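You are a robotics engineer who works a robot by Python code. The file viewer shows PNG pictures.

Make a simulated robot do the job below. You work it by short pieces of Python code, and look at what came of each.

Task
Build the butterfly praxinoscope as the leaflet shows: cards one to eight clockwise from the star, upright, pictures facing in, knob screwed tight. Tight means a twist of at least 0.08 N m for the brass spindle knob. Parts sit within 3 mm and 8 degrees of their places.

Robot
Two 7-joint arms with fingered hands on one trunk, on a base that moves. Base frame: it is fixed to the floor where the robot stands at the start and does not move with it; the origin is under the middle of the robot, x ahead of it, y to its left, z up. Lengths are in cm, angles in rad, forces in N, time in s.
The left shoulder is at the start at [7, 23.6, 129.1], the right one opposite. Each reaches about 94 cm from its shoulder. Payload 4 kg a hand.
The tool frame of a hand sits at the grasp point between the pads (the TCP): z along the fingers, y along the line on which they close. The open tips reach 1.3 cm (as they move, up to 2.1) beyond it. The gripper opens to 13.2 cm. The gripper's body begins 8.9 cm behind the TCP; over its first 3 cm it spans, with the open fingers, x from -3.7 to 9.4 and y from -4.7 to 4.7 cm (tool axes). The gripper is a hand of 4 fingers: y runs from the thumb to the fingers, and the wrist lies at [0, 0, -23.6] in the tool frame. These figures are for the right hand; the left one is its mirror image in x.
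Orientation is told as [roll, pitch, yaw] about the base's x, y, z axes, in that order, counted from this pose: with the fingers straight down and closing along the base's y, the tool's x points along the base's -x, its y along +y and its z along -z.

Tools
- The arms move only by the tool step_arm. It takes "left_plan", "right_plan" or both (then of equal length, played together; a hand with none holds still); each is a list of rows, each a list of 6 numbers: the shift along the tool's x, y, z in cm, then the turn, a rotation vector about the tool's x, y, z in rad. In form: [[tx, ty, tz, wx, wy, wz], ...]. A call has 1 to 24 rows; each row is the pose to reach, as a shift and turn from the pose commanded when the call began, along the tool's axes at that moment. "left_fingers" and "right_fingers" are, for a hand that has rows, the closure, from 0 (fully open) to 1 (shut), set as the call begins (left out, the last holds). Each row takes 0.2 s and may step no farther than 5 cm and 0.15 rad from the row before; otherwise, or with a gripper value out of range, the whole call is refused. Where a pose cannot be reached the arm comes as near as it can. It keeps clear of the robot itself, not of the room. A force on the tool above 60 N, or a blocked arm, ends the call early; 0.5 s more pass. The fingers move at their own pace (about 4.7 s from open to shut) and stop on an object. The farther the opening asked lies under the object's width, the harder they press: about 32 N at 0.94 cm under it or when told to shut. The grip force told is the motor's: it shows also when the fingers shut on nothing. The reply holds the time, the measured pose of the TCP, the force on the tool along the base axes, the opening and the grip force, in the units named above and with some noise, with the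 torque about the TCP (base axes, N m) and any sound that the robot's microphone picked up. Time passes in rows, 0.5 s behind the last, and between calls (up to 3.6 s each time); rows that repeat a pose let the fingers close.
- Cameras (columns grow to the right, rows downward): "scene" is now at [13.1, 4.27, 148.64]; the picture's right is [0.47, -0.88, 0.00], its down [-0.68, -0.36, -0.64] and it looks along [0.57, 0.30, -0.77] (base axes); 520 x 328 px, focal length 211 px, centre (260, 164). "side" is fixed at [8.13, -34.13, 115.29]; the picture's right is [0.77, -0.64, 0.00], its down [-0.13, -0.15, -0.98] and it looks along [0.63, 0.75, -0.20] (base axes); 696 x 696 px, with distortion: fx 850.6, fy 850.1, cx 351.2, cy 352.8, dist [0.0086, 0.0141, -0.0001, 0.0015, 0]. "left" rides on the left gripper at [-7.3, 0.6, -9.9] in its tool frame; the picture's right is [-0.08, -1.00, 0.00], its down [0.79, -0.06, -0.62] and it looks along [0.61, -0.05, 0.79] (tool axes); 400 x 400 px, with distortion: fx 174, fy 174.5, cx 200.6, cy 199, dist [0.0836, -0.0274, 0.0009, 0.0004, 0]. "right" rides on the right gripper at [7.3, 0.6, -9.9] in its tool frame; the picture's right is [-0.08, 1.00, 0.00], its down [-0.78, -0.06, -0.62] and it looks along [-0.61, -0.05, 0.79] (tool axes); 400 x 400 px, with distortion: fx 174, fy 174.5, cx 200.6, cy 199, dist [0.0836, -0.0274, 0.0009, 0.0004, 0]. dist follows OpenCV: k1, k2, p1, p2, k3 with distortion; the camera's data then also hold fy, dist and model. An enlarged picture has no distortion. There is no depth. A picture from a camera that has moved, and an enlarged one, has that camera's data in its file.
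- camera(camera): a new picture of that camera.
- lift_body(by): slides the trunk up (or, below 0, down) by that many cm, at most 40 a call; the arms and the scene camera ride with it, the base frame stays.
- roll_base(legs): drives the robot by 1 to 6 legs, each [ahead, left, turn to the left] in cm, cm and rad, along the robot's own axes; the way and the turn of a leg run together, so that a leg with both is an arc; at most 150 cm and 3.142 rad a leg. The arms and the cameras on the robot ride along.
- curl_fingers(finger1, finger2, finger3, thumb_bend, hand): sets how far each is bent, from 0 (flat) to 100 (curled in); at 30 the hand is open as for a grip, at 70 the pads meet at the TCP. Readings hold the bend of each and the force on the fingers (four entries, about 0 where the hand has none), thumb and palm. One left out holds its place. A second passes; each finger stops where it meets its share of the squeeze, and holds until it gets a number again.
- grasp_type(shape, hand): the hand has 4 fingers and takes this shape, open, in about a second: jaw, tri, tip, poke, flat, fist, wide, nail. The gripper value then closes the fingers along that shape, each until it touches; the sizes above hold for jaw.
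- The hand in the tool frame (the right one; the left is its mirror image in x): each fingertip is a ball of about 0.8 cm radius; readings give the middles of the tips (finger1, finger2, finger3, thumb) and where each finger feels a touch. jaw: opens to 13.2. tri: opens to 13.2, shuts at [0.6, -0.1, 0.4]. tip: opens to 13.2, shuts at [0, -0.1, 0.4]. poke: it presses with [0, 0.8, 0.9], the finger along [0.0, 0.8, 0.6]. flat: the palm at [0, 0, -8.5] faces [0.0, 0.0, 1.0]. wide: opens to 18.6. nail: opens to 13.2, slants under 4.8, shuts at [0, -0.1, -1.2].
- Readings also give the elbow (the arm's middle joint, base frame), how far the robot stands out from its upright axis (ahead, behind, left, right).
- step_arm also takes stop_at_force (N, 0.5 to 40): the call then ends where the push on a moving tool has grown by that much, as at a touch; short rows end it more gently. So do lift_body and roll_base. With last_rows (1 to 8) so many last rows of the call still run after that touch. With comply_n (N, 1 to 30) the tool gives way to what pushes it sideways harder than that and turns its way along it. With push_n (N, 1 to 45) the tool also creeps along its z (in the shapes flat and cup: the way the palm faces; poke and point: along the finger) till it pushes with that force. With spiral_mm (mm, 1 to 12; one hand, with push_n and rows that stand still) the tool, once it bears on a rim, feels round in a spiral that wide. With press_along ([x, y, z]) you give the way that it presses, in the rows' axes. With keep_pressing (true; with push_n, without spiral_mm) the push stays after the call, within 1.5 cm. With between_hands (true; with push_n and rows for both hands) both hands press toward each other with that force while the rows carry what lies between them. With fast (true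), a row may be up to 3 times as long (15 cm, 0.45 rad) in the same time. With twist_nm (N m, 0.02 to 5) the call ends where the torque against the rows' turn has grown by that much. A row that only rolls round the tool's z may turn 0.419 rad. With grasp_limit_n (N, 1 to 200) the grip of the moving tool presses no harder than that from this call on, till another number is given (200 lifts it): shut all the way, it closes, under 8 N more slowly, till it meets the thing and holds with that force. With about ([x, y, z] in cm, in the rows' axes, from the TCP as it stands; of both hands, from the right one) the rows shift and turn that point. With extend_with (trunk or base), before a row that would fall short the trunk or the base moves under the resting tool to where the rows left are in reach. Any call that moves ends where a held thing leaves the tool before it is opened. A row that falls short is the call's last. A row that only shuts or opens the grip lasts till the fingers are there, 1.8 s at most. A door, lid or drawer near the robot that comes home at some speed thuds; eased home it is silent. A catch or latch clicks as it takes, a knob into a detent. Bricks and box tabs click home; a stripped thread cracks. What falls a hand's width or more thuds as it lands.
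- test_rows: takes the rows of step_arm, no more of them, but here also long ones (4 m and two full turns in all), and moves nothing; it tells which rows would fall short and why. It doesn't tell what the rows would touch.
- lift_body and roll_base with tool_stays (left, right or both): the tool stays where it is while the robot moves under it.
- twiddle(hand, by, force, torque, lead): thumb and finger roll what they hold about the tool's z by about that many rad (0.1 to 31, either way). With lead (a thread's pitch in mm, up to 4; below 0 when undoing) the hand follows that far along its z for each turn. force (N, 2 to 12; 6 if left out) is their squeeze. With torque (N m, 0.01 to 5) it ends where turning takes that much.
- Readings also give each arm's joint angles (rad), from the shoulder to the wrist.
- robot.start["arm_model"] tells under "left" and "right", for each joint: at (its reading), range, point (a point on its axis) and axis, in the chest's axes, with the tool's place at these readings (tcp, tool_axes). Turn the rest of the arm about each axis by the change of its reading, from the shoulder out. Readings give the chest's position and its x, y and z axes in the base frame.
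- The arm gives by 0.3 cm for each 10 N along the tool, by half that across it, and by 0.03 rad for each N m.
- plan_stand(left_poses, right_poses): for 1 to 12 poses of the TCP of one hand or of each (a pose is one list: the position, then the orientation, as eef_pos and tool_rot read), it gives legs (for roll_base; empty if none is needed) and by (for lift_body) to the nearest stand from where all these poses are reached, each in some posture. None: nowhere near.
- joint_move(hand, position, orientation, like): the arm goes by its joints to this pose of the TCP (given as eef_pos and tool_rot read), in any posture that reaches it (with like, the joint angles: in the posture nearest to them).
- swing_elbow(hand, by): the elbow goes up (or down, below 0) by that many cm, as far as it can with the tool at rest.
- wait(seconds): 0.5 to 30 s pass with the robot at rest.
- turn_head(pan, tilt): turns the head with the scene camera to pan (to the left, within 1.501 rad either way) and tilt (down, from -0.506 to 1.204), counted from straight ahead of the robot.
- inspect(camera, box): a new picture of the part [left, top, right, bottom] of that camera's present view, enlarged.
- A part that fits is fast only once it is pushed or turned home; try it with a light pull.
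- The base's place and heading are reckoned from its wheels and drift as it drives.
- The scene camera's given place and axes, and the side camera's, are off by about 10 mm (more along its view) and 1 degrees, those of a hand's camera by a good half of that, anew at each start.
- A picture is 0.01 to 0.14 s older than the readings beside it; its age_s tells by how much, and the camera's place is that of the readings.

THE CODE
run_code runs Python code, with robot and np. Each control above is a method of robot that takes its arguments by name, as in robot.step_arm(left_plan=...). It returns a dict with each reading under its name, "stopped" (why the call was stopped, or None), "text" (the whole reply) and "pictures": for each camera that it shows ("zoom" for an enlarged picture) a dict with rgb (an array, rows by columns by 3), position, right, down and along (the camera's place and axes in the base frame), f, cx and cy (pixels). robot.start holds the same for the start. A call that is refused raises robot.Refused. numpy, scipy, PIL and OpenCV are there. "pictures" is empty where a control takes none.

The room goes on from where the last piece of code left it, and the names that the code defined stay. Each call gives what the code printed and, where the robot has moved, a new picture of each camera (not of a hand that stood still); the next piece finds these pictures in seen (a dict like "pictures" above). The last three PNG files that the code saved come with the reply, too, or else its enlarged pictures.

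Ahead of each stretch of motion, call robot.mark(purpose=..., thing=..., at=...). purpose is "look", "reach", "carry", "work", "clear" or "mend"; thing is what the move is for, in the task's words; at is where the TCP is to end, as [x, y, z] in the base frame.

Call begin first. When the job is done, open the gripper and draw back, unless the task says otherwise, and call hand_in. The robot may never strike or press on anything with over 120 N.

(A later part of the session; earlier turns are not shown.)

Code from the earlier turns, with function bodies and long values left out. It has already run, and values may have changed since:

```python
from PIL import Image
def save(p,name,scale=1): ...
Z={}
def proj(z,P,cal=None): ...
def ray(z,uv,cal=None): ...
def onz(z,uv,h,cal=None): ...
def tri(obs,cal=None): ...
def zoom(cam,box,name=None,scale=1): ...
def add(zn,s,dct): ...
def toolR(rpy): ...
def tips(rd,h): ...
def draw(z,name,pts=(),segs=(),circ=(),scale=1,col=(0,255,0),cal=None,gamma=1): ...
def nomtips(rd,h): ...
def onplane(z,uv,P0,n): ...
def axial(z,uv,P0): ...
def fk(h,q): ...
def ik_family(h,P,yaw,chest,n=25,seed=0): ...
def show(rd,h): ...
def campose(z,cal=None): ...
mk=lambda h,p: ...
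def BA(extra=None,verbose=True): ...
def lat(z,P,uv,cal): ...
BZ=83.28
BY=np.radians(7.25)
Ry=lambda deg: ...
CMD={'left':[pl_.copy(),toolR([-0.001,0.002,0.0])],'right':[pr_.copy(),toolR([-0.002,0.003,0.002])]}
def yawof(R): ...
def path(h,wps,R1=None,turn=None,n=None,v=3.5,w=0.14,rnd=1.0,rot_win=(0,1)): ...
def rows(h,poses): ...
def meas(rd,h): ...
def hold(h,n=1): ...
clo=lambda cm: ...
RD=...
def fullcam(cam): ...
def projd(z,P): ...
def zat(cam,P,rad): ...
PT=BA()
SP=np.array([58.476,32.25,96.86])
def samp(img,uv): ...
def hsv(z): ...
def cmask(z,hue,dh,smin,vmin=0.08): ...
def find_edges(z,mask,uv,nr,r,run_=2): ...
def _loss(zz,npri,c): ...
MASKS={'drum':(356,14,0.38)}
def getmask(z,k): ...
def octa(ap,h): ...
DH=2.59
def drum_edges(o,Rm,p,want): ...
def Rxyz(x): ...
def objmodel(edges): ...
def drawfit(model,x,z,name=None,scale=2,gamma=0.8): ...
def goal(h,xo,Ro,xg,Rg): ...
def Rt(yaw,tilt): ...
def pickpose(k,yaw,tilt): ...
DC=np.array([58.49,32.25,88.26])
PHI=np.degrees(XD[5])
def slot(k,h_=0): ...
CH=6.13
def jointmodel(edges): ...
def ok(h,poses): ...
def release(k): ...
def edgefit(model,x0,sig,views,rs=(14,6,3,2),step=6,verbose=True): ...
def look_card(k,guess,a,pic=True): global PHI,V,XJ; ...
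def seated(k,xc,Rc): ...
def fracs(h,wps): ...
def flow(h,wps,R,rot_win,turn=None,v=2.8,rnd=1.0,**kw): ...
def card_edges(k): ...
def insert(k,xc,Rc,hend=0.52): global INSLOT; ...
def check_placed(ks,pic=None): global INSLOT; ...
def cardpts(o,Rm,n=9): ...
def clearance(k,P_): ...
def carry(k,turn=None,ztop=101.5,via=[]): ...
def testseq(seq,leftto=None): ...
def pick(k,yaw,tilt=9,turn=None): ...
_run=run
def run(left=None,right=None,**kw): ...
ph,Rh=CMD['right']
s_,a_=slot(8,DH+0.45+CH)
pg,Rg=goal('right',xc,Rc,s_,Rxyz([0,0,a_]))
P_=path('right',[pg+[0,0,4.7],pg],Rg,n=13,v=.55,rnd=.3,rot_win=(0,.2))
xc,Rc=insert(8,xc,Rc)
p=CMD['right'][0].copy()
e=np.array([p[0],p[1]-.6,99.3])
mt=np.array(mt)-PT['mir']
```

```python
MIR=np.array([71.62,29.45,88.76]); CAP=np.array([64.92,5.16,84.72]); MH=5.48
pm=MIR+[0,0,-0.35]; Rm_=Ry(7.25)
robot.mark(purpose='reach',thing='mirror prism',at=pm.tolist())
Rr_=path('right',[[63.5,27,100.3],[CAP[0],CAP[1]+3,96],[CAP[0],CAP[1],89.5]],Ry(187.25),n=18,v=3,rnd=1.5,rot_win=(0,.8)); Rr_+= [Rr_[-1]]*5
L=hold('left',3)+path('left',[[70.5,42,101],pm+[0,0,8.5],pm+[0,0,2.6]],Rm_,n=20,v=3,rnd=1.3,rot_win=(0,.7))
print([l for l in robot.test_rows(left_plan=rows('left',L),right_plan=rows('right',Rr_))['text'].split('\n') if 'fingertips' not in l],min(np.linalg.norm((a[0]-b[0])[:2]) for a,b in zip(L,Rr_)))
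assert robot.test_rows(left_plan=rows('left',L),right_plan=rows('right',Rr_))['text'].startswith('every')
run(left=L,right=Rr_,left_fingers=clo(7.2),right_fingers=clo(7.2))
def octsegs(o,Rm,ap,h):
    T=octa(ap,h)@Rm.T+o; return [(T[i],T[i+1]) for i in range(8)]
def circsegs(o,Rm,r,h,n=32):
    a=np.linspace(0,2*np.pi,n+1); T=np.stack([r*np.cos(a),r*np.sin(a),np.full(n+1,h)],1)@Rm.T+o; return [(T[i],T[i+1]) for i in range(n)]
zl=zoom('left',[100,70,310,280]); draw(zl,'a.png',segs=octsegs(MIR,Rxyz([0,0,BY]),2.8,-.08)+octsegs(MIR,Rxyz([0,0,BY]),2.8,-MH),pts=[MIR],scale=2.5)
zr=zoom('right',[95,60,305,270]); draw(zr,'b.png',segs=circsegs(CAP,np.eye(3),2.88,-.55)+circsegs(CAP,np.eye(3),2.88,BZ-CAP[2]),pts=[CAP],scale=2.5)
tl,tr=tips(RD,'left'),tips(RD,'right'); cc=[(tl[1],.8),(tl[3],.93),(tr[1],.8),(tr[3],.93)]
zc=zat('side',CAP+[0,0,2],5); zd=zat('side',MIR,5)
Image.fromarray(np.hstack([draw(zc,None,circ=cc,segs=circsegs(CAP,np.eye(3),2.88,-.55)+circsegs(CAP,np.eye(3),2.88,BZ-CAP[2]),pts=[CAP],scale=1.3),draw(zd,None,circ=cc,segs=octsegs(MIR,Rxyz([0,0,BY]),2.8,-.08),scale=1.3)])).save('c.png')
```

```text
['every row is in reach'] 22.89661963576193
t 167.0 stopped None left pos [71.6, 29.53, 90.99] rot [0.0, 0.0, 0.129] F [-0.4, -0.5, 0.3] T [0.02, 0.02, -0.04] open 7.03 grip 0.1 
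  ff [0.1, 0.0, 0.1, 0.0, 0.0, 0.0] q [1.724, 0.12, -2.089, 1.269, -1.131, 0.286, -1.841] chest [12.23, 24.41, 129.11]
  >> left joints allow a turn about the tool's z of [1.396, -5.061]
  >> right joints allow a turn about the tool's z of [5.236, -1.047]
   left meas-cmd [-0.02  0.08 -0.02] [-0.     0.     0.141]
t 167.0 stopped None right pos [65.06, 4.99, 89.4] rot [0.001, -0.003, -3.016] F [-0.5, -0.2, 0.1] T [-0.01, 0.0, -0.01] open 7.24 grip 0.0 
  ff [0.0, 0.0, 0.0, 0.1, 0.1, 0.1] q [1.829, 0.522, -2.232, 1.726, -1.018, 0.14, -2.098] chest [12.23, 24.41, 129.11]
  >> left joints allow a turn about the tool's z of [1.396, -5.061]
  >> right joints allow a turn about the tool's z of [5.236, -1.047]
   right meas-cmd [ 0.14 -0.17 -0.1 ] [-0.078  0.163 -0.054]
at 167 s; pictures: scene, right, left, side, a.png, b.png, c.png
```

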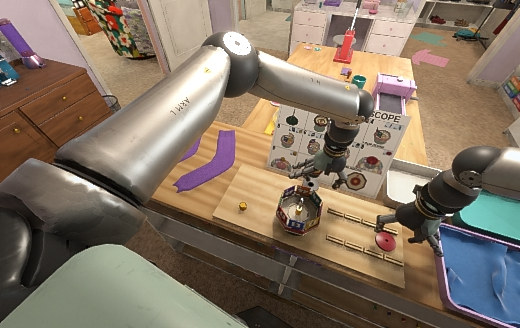

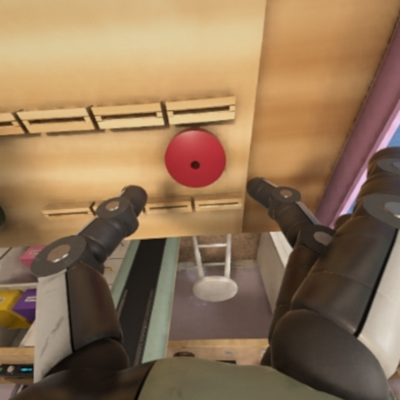

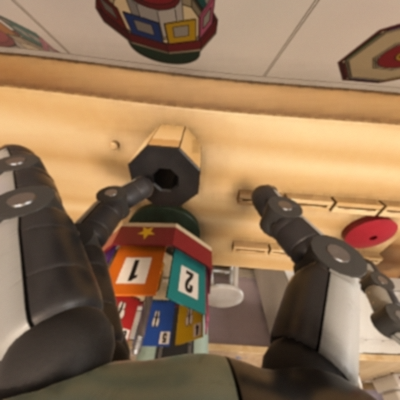

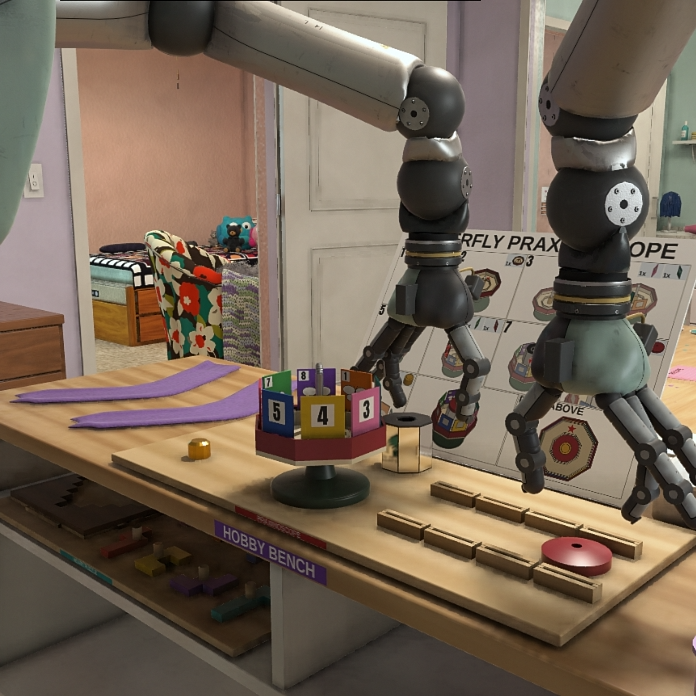

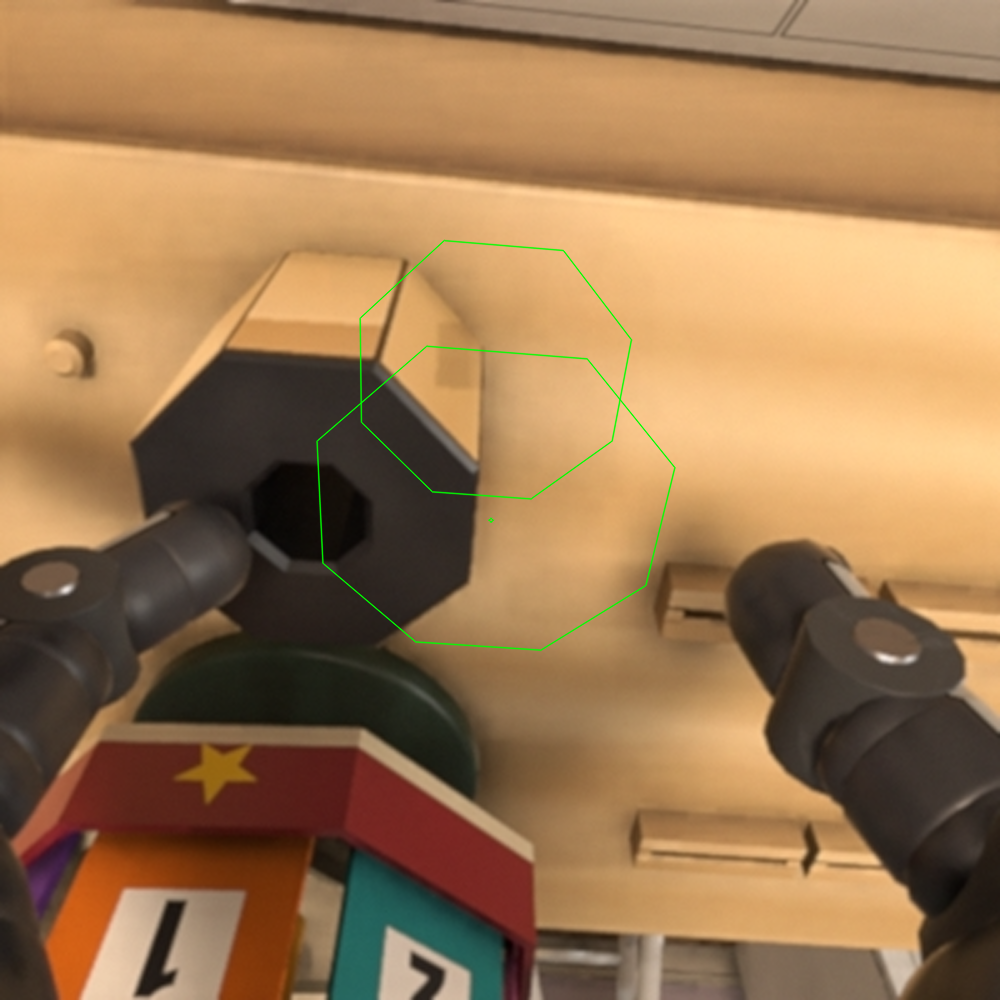

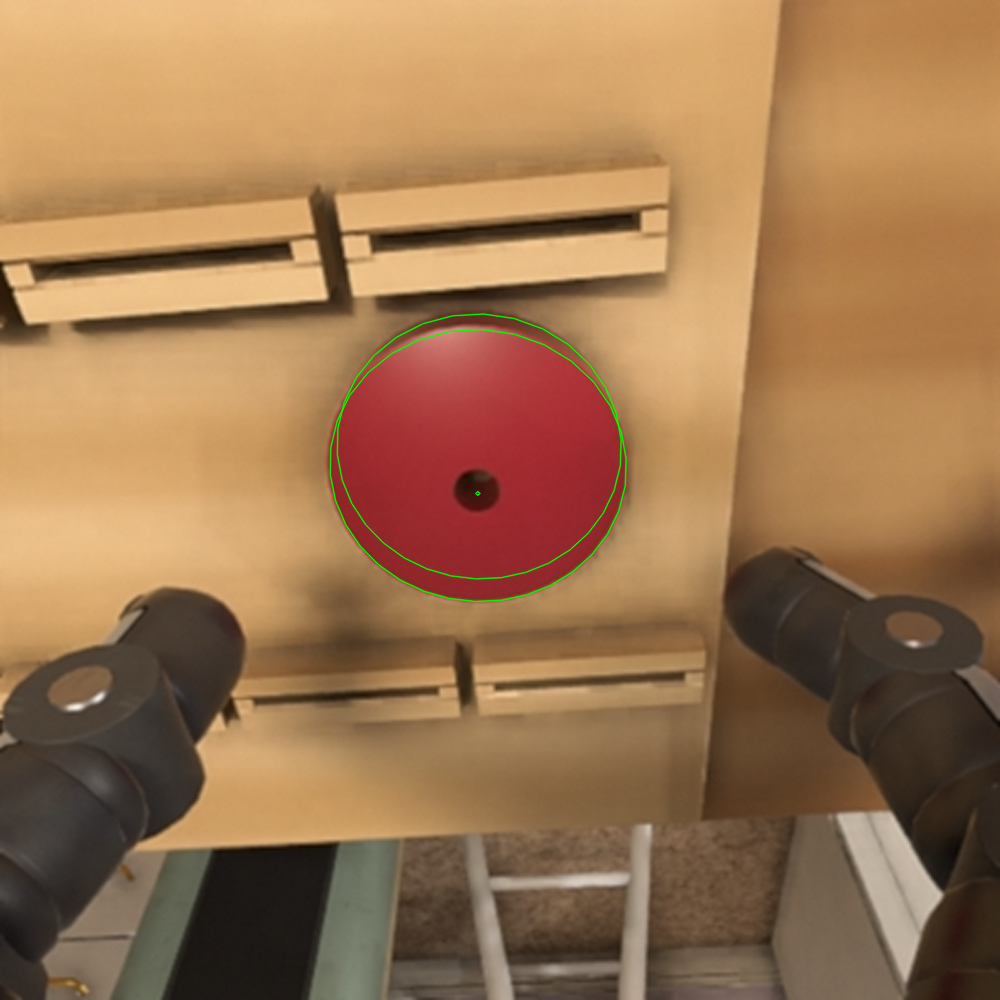

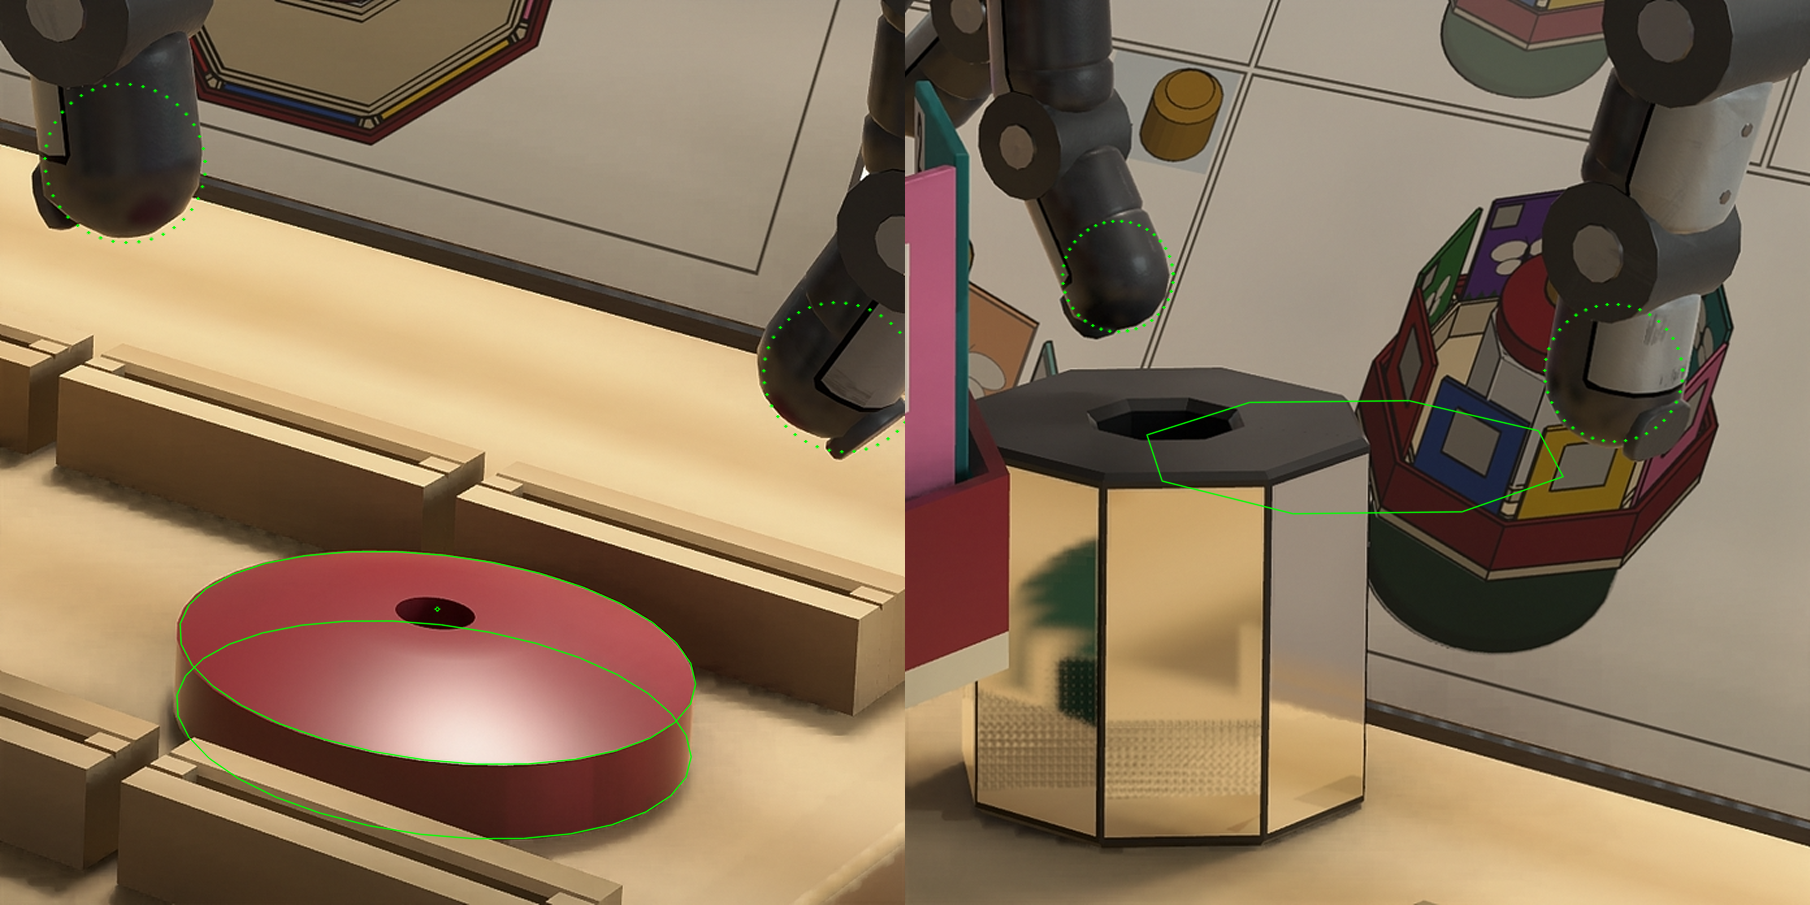

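```python
print([l for l in RD['text'].split('\n') if not l.startswith(('left_','right_'))])
_fe=find_edges
def find_edges(z,mask,uv,nr,r,run_=2):
    if mask is not None: return _fe(z,mask,uv,nr,r,run_)
    hsv(z); t=np.arange(-r-2,r+2.01,0.5); G=uv[:,None,:]+t[None,:,None]*nr[:,None,:]; c=samp(z['fl'],G)
    g=np.linalg.norm(c[:,2:]-c[:,:-2],axis=2); tt=t[1:-1]; out=np.full(len(uv),np.nan); H_,W_=z['rgb'].shape[:2]
    for i in range(len(uv)):
        j=np.argmax(g[i,2:-2]*np.exp(-(tt[2:-2]/(1.5*r))**2))+2
        if g[i,j]>0.035 and 3<uv[i,0]<W_-3 and 3<uv[i,1]<H_-3: w=g[i,j-2:j+3]**2; out[i]=(w*tt[j-2:j+3]).sum()/w.sum()
    return out
MASKS['grad']=lambda z:None
MA=2.8
def mirror_edges(o,Rm,p,want):
    T=octa(MA,-.12); T2=octa(MA-.09,0); Bm=octa(MA,-MH+.05); E=[]; C=np.array([0,0,-MH/2])
    for k in range(8): E+=[(T[k],T[k+1],C),(T2[k],T2[k+1],C),(T[k],Bm[k],C),(Bm[k],Bm[k+1],C)]
    E=np.array(E)@Rm.T+o; vis=[]
    if want:
        q=Rm.T@(p-o); fr=[q[0]*np.cos(k*np.pi/4)+q[1]*np.sin(k*np.pi/4)>MA for k in range(8)]
        for k in range(8):
            vis.append((4*k+(0 if fr[k] else 1),'grad'))
            if fr[k]: vis.append((4*k+3,'grad'))
            if fr[k] or fr[k-1]: vis.append((4*k+2,'grad'))
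    return E,vis
mmir=objmodel(mirror_edges)
g,e_=tri([(zl,np.array((310,517))/2.5),(zd,np.array((1167-905,419))/1.3)]); print(g,e_)
zd=zat('side',g-[0,0,2.5],5); zh=zat('scene',g-[0,0,2],5)
XM,sd=edgefit(mmir,np.r_[g[:2],88.76,0,0,BY],[.2,.2,.03,.002,.002,.1],[zd,zh,zl],rs=(8,5,3,2)); print(XM[:3],np.degrees(XM[3:]),XM[:3]-MIR)
Image.fromarray(np.hstack([drawfit(mmir,XM,zd,None,800/696)[:800,:800],drawfit(mmir,XM,zl,None,2)])).save('a.png'); drawfit(mmir,XM,zh,'b.png')
zk=zat('scene',PT['knob']+[2,-8,0],10); draw(zk,'c.png',pts=[PT['knob'],SP,PT['peg']],scale=2); check_placed([]);
```

```text
['time: 167.0', "left joints allow a turn about the tool's z of: [1.396, -5.061]", "right joints allow a turn about the tool's z of: [5.236, -1.047]", 'trunk travel left (down, up): [-77.1, 16.9]', 'robot x, y, heading: [11.89, 24.59, -0.0]', 'stands out: [69.9, 28.8, 33.1, 47.0]', 'chest position: [12.23, 24.41, 129.11]', 'chest axes: [[1.0, 0.0004, -0.0044], [-0.0004, 1.0, 0.0006], [0.0044, -0.0006, 1.0]]', 'head pan, tilt: [0.485, 0.871]']
[70.925 32.432 88.653] [np.float64(0.0752026927810458), np.float64(0.07520269278104433)]
   fit [('side', 303, 46, 0.73), ('scene', 56, 13, 0.96), ('left', 101, 60, 1.31)] sd [0.012 0.01  0.008]
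[70.789 32.349 88.712] [ 0.124 -0.053  7.901] [-0.831  2.899 -0.048]
drum [0.012 0.03  0.005] [ 0.011 -0.08  10.78 ]
at 167 s; pictures: a.png, b.png, c.png
```

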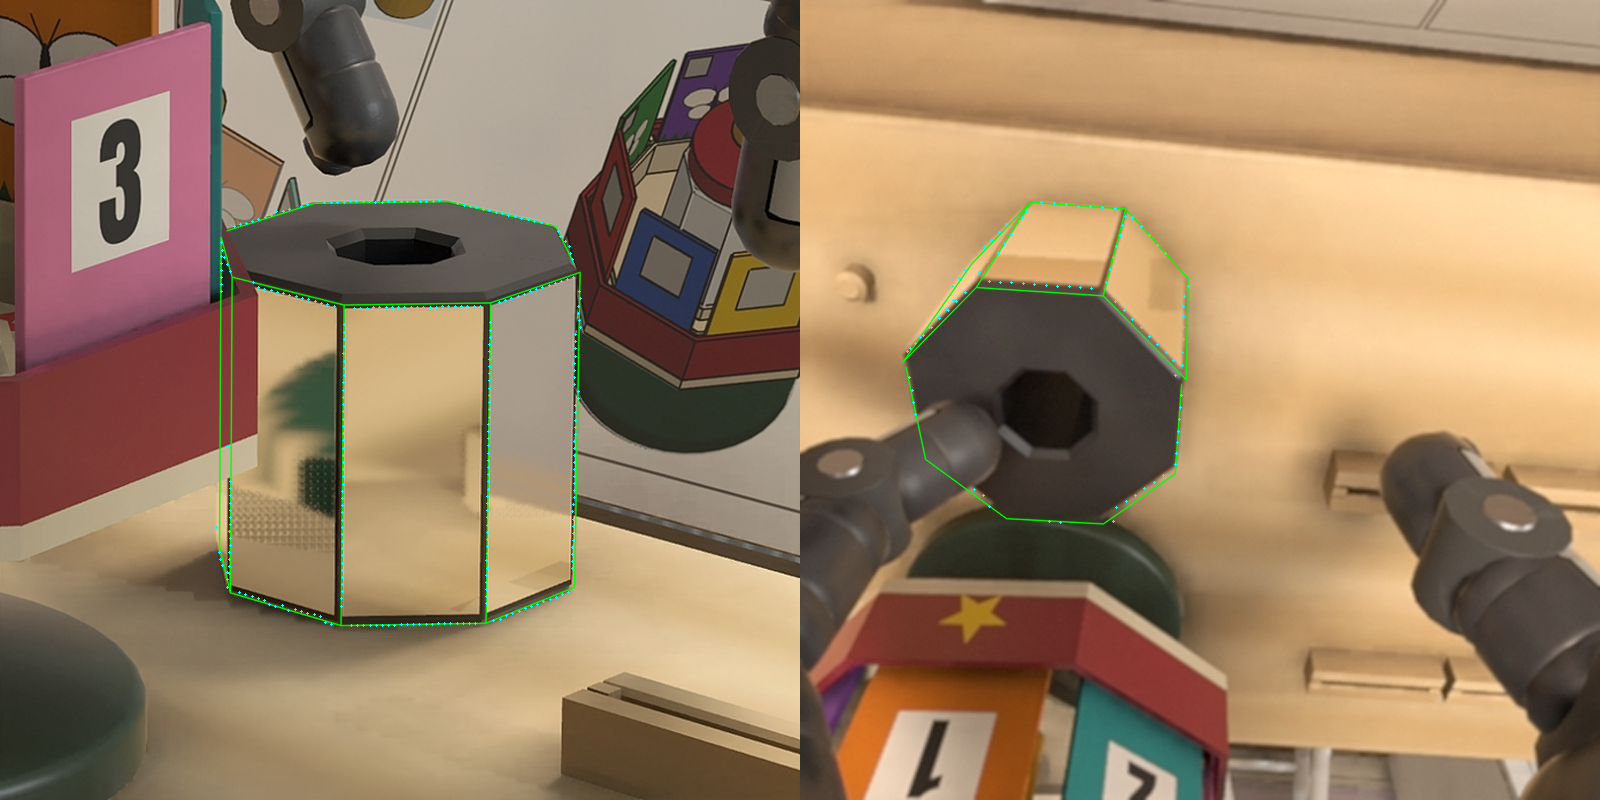

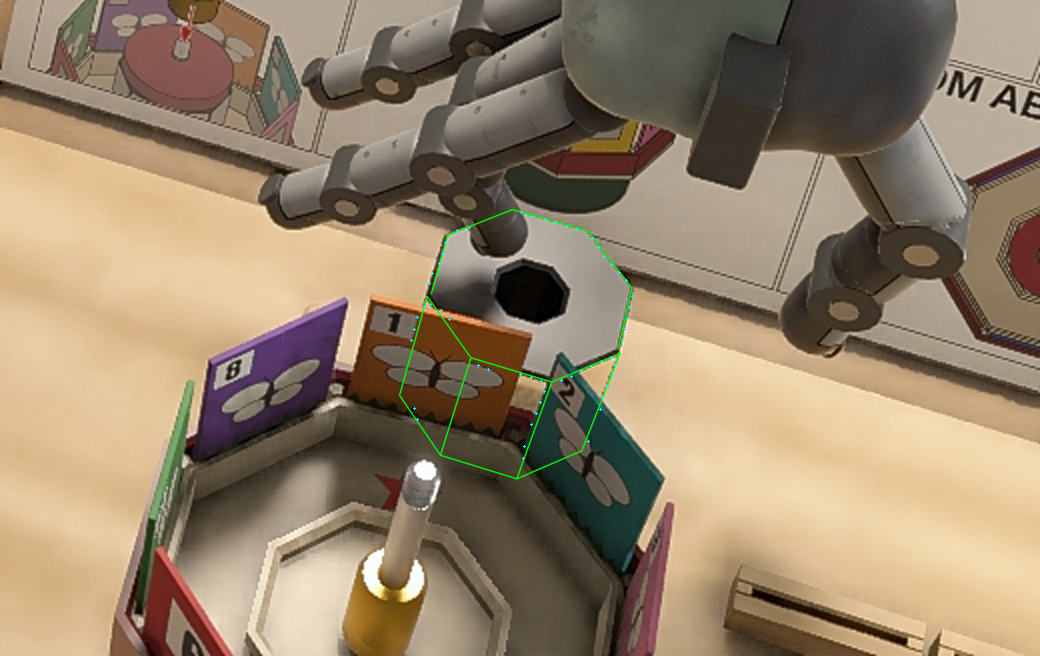

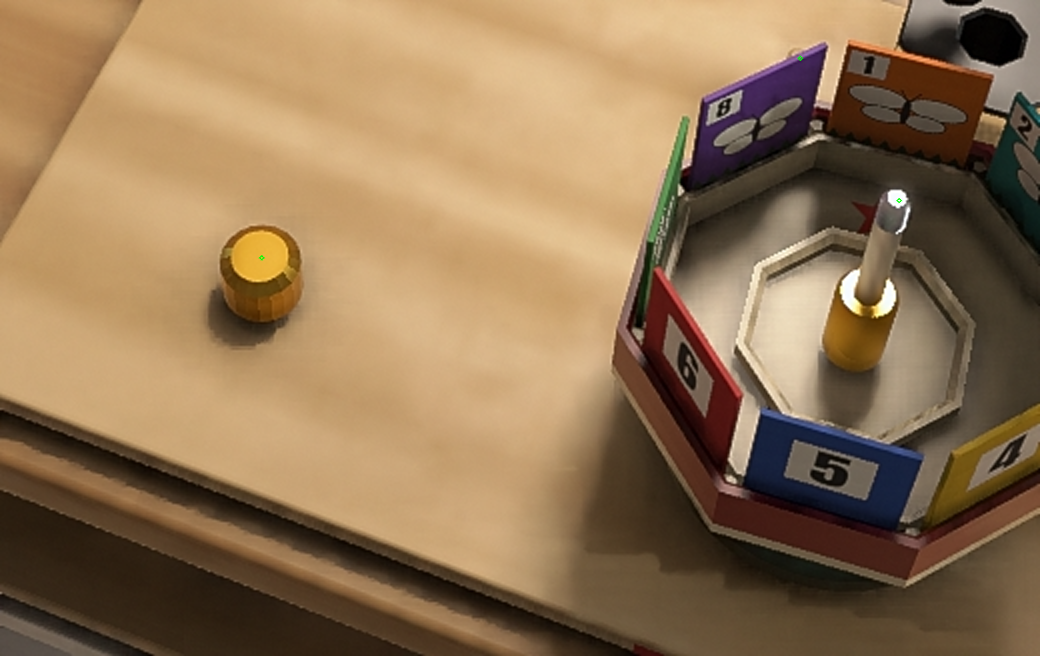

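```python
MIR=np.array([70.81,32.35,88.75]); MY=np.radians(7.5)
pm=MIR+[0,0,-0.33]; Rm_=Ry(7.5); pm=pm+Rm_[:,1]*0.04
robot.mark(purpose='reach',thing='mirror prism',at=pm.tolist())
run(left=ok('left',path('left',[pm+[0,0,2.55],pm],Rm_,n=11,v=.6,rnd=.45)),stop_at_force=3)
zl=zoom('left',[100,70,310,280]); zd=zat('side',MIR-[0,0,1.5],5.5); zh=zat('scene',MIR,6)
XM,sd=edgefit(mmir,np.r_[MIR,0,0,MY],[.2,.2,.03,.002,.002,.1],[zd,zh],rs=(8,5,3,2)); print(XM[:3],np.degrees(XM[3:]))
Image.fromarray(np.hstack([drawfit(mmir,XM,zd,None,800/696)[:800,:800],drawfit(mmir,XM,zl,None,2)])).save('a.png'); drawfit(mmir,XM,zh,'b.png'); print(tips(RD,'left'))
```

```text
t 169.8 stopped None left pos [70.94, 32.43, 88.47] rot [0.0, 0.0, 0.129] F [-0.3, -0.3, 0.7] T [0.01, 0.03, 0.05] open 7.03 grip 0.0 
  ff [0.1, 0.0, 0.0, 0.0, 0.0, 0.1] q [1.693, 0.195, -2.11, 1.333, -1.093, 0.229, -1.854] chest [12.23, 24.42, 129.11]
  >> left joints allow a turn about the tool's z of [1.396, -5.061]
   left meas-cmd [0.135 0.04  0.05 ] [ 0.    -0.    -0.109]
   fit [('side', 289, 47, 0.39), ('scene', 66, 24, 0.52)] sd [0.018 0.017 0.01 ]
[70.749 32.359 88.726] [ 0.094 -0.067  8.691]
[[71.921 42.591 89.51 ]
 [70.43  36.67  87.99 ]
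 [67.449 42.081 89.42 ]
 [71.549 27.971 88.19 ]]
at 170 s; pictures: scene, left, side, a.png, b.png
```

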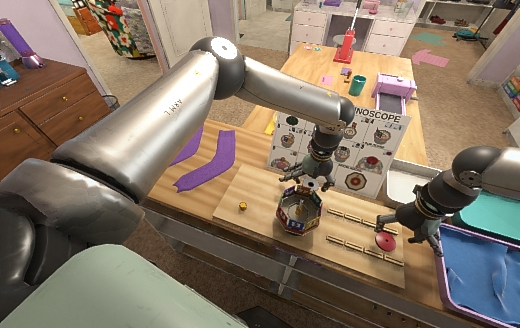

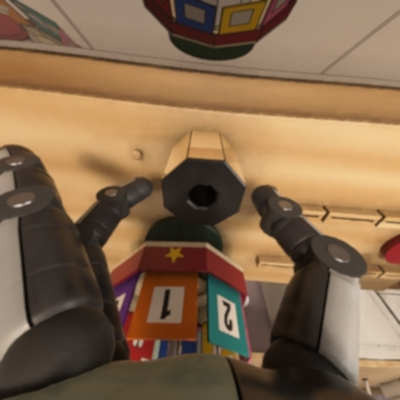

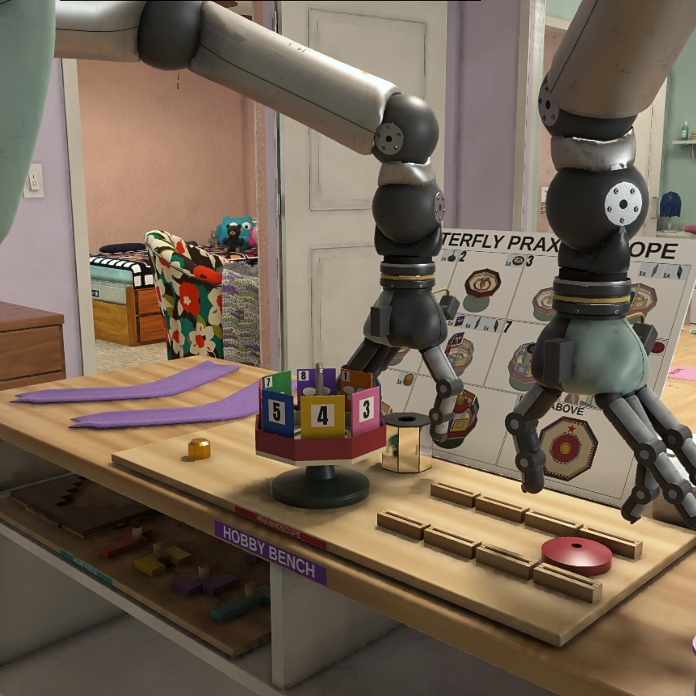

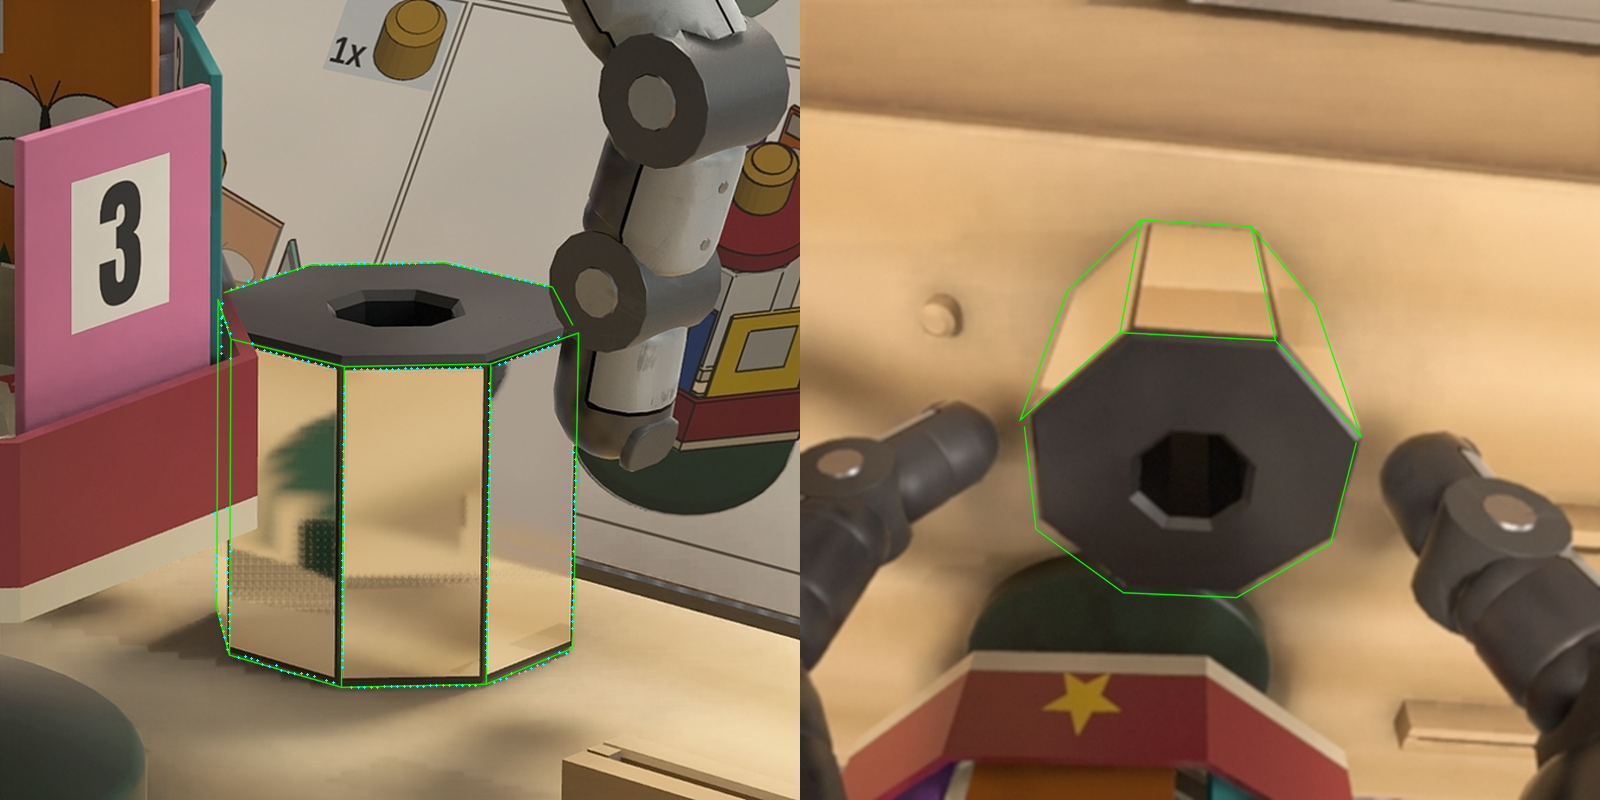

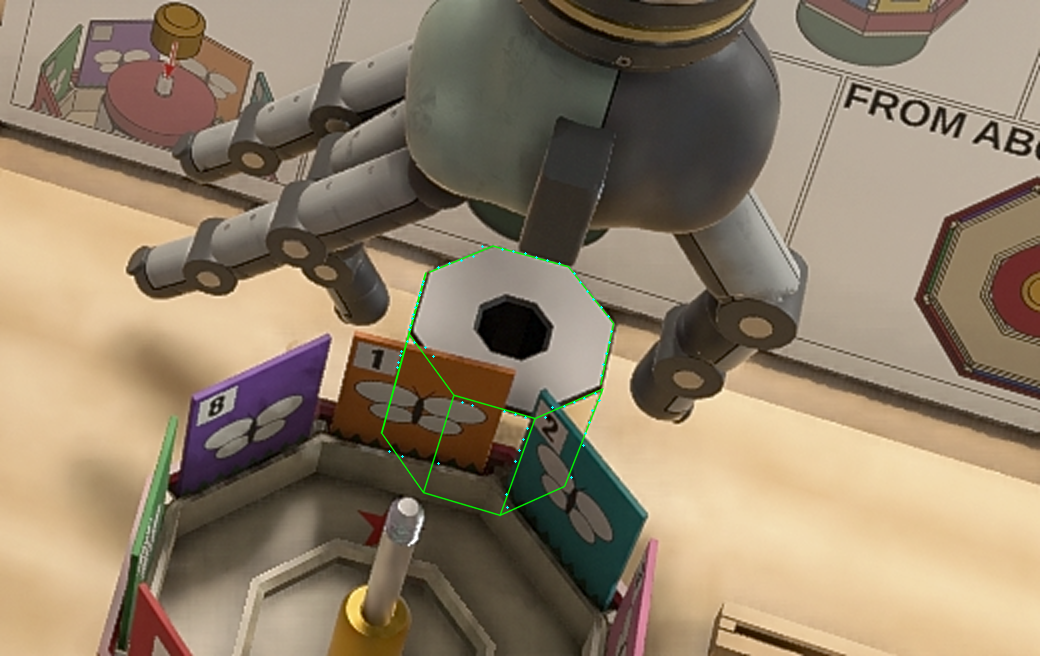

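```python
MA=2.76
run(left=hold('left',1),left_fingers=1.0,grasp_limit_n=12); print(RD['left_fingertips'])
assert 4.8<RD['left_opening']<5.9
gm=np.array([*DC[:2],SP[2]+0.6+MH])
ph,Rh=goal('left',MIR,Rxyz([0,0,MY]),gm,Rxyz([0,0,np.radians(PHI)])); p=CMD['left'][0]
robot.mark(purpose='carry',thing='mirror prism',at=(ph-[0,0,8.7]).tolist())
run(left=ok('left',hold('left',1)+path('left',[[p[0],p[1],ph[2]+.9],ph+[0,0,.9],ph],Rh,n=18,v=2.1,rnd=.9,rot_win=(.3,.9)))); print(RD['left_fingertips'])
HAND='left'
def look_mirror(g,yaw):
    global XM,V
    V=[zat('side',g-[0,0,2.5],5.5),zat('scene',g-[0,0,3],6),zoom('left',[100,70,310,280])]
    def m(x,z,want):
        p,R=campose(z)
        if z['cam']=='left': p=p+x[6:9]
        return (p,R,*mirror_edges(x[:3],Rxyz(x[3:6]),p,want))
    XM,sd=edgefit(m,np.r_[g,0,0,yaw,0,0,0],[.15]*3+[.03]*3+[.15]*3,V,rs=(14,8,5,3,2)); Rc=Rxyz(XM[3:6]); print('mirror bottom',XM[:3]-MH*Rc[:,2]-DC,'deg',np.degrees(XM[3:6]),'cam',XM[6:])
    Image.fromarray(np.hstack([drawfit(m,XM,V[0],None,800/696)[:800,:800],drawfit(m,XM,V[2],None,2)])).save('a.png'); drawfit(m,XM,V[1],'b.png')
    return XM[:3].copy(),Rc
xm,Rm2=look_mirror(gm,np.radians(PHI))
```

```text
t 171.5 stopped None left pos [70.95, 32.42, 88.47] rot [0.0, 0.0, 0.129] F [-0.5, 0.7, 0.0] T [0.0, -0.03, 0.01] open 5.11 grip 11.8 
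  ff [0.1, 11.1, 0.1, 0.0, 11.2, 0.0] q [1.693, 0.195, -2.11, 1.333, -1.093, 0.229, -1.854] chest [12.24, 24.42, 129.11]
  >> left_mean force [0.11, 0.02, -0.11]
  >> left_touch [None, [0.01, 2.77, 0.51], None, [0.06, -2.79, 0.34]]
  >> right_mean force [0.15, -0.01, 0.09]
  >> left joints allow a turn about the tool's z of [1.396, -5.061]
   left meas-cmd [0.145 0.03  0.05 ] [ 0.    -0.    -0.109]
[[-2.38, 9.19, -0.33], [-0.07, 3.33, 0.5], [2.33, 9.2, -0.35], [-0.02, -3.47, 0.29]]
t 175.6 stopped None left pos [58.57, 32.21, 102.75] rot [-0.002, 0.001, 0.193] F [-0.3, 0.1, -0.8] T [0.0, -0.02, -0.02] open 5.11 grip 11.1 
  ff [0.1, 11.1, 0.0, 0.1, 11.2, 0.1] q [2.007, 0.389, -1.953, 1.962, -1.223, 0.291, -1.403] chest [12.19, 24.45, 129.11]
  >> left_touch [None, [-0.03, 2.81, 0.48], None, [-0.04, -2.82, 0.28]]
  >> left joints allow a turn about the tool's z of [1.745, -4.363]
   left meas-cmd [ 0.087 -0.079  0.14 ] [-0.123  0.035  0.278]
[[-2.28, 8.7, -0.05], [-0.07, 3.33, 0.5], [2.27, 8.72, 0.06], [-0.02, -3.47, 0.29]]
   fit [('side', 338, 42, 0.77), ('scene', 122, 21, 0.53), ('left', 125, 73, 0.64)] sd [0.011 0.012 0.006]
mirror bottom [-0.004 -0.067  9.19 ] deg [ 0.04  -0.932 10.178] cam [ 0.019 -0.062  0.069]
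at 176 s; pictures: scene, left, side, a.png, b.png
```

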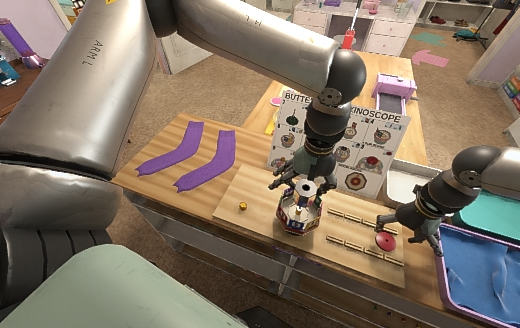

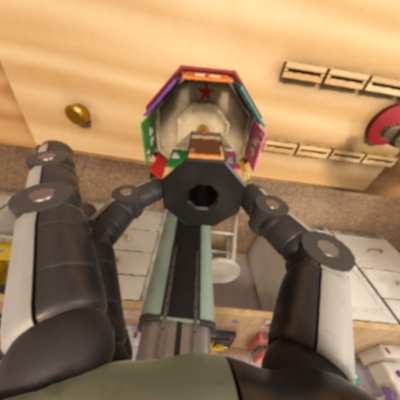

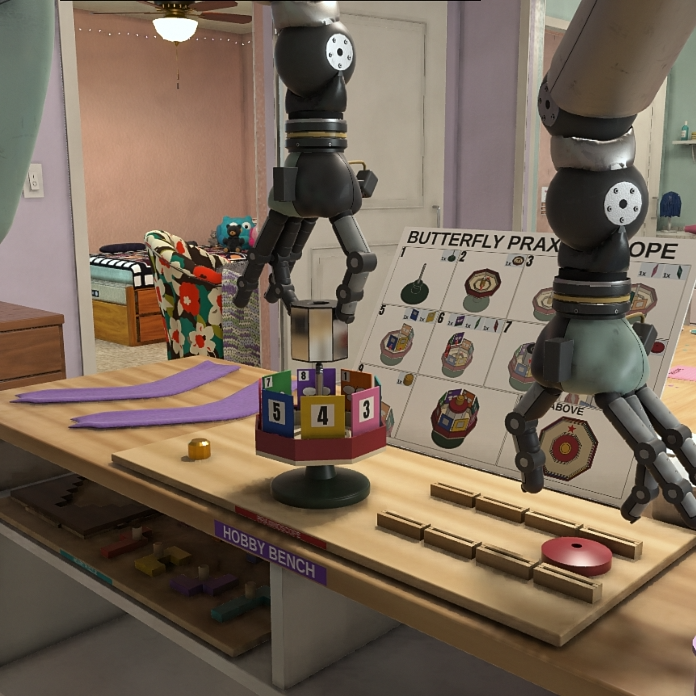

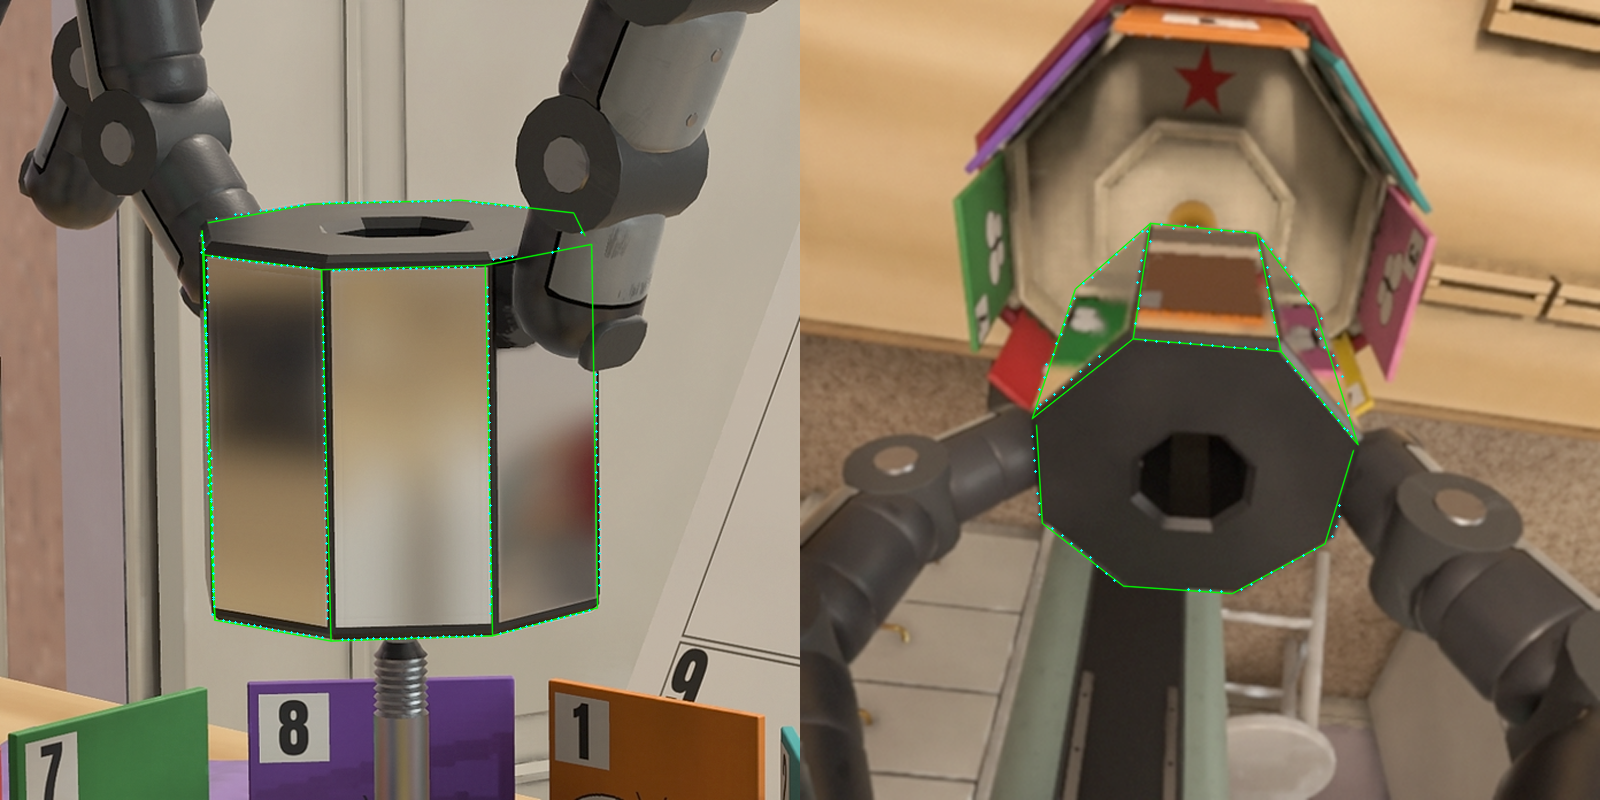

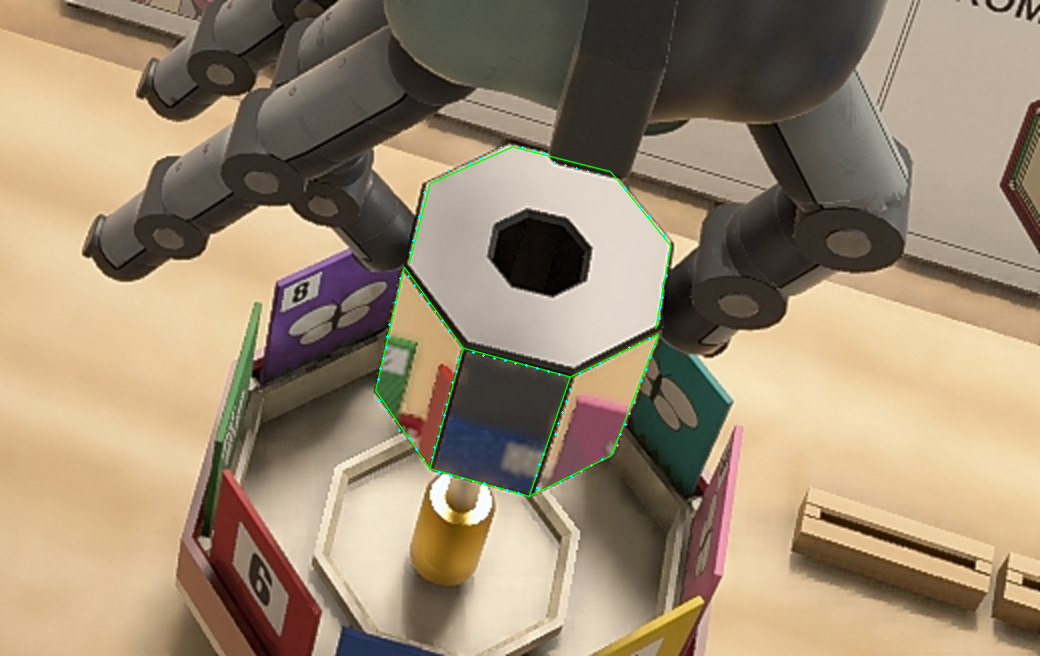

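```python
gm=np.array([58.49,32.265,DC[2]+0.5+MH])
pg,Rg=goal('left',xm,Rxyz([XM[3],XM[4],np.radians(10.8)]),gm,Rxyz([0,0,np.radians(PHI)]))
hs=[8.4,7.9,7.2,6.4,5.6,4.8,4.1,3.6,3.25,2.95,2.6,2.1,1.6,1.15,0.85,0.6,0.4,0.2,0.08,0.0]
run(left=ok('left',[(pg+[0,0,h_],Rg) for h_ in hs]),stop_at_force=3.5)
xm,Rm2=look_mirror(gm+[0,0,CMD['left'][0][2]-pg[2]],np.radians(PHI))
```

```text
t 180.5 stopped None left pos [58.58, 32.44, 93.96] rot [0.003, 0.018, 0.191] F [0.5, -0.7, -0.2] T [0.01, 0.01, 0.01] open 5.11 grip 12.2 
  ff [0.0, 11.1, 0.1, 0.0, 11.3, 0.1] q [1.841, 0.36, -2.039, 1.897, -1.14, 0.14, -1.447] chest [12.19, 24.44, 129.11]
  >> left_touch [None, [-0.04, 2.82, 0.51], None, [0.0, -2.76, 0.34]]
  >> left joints allow a turn about the tool's z of [1.745, -4.538]
   left meas-cmd [0.009 0.065 0.04 ] [0.016 0.113 0.182]
   fit [('side', 169, 5, 0.45), ('scene', 105, 15, 0.56), ('left', 121, 74, 0.53)] sd [0.014 0.014 0.012]
mirror bottom [0.18  0.015 0.332] deg [-1.739  1.402 11.044] cam [ 0.118  0.012 -0.068]
at 180 s; pictures: scene, left, side, a.png, b.png
```

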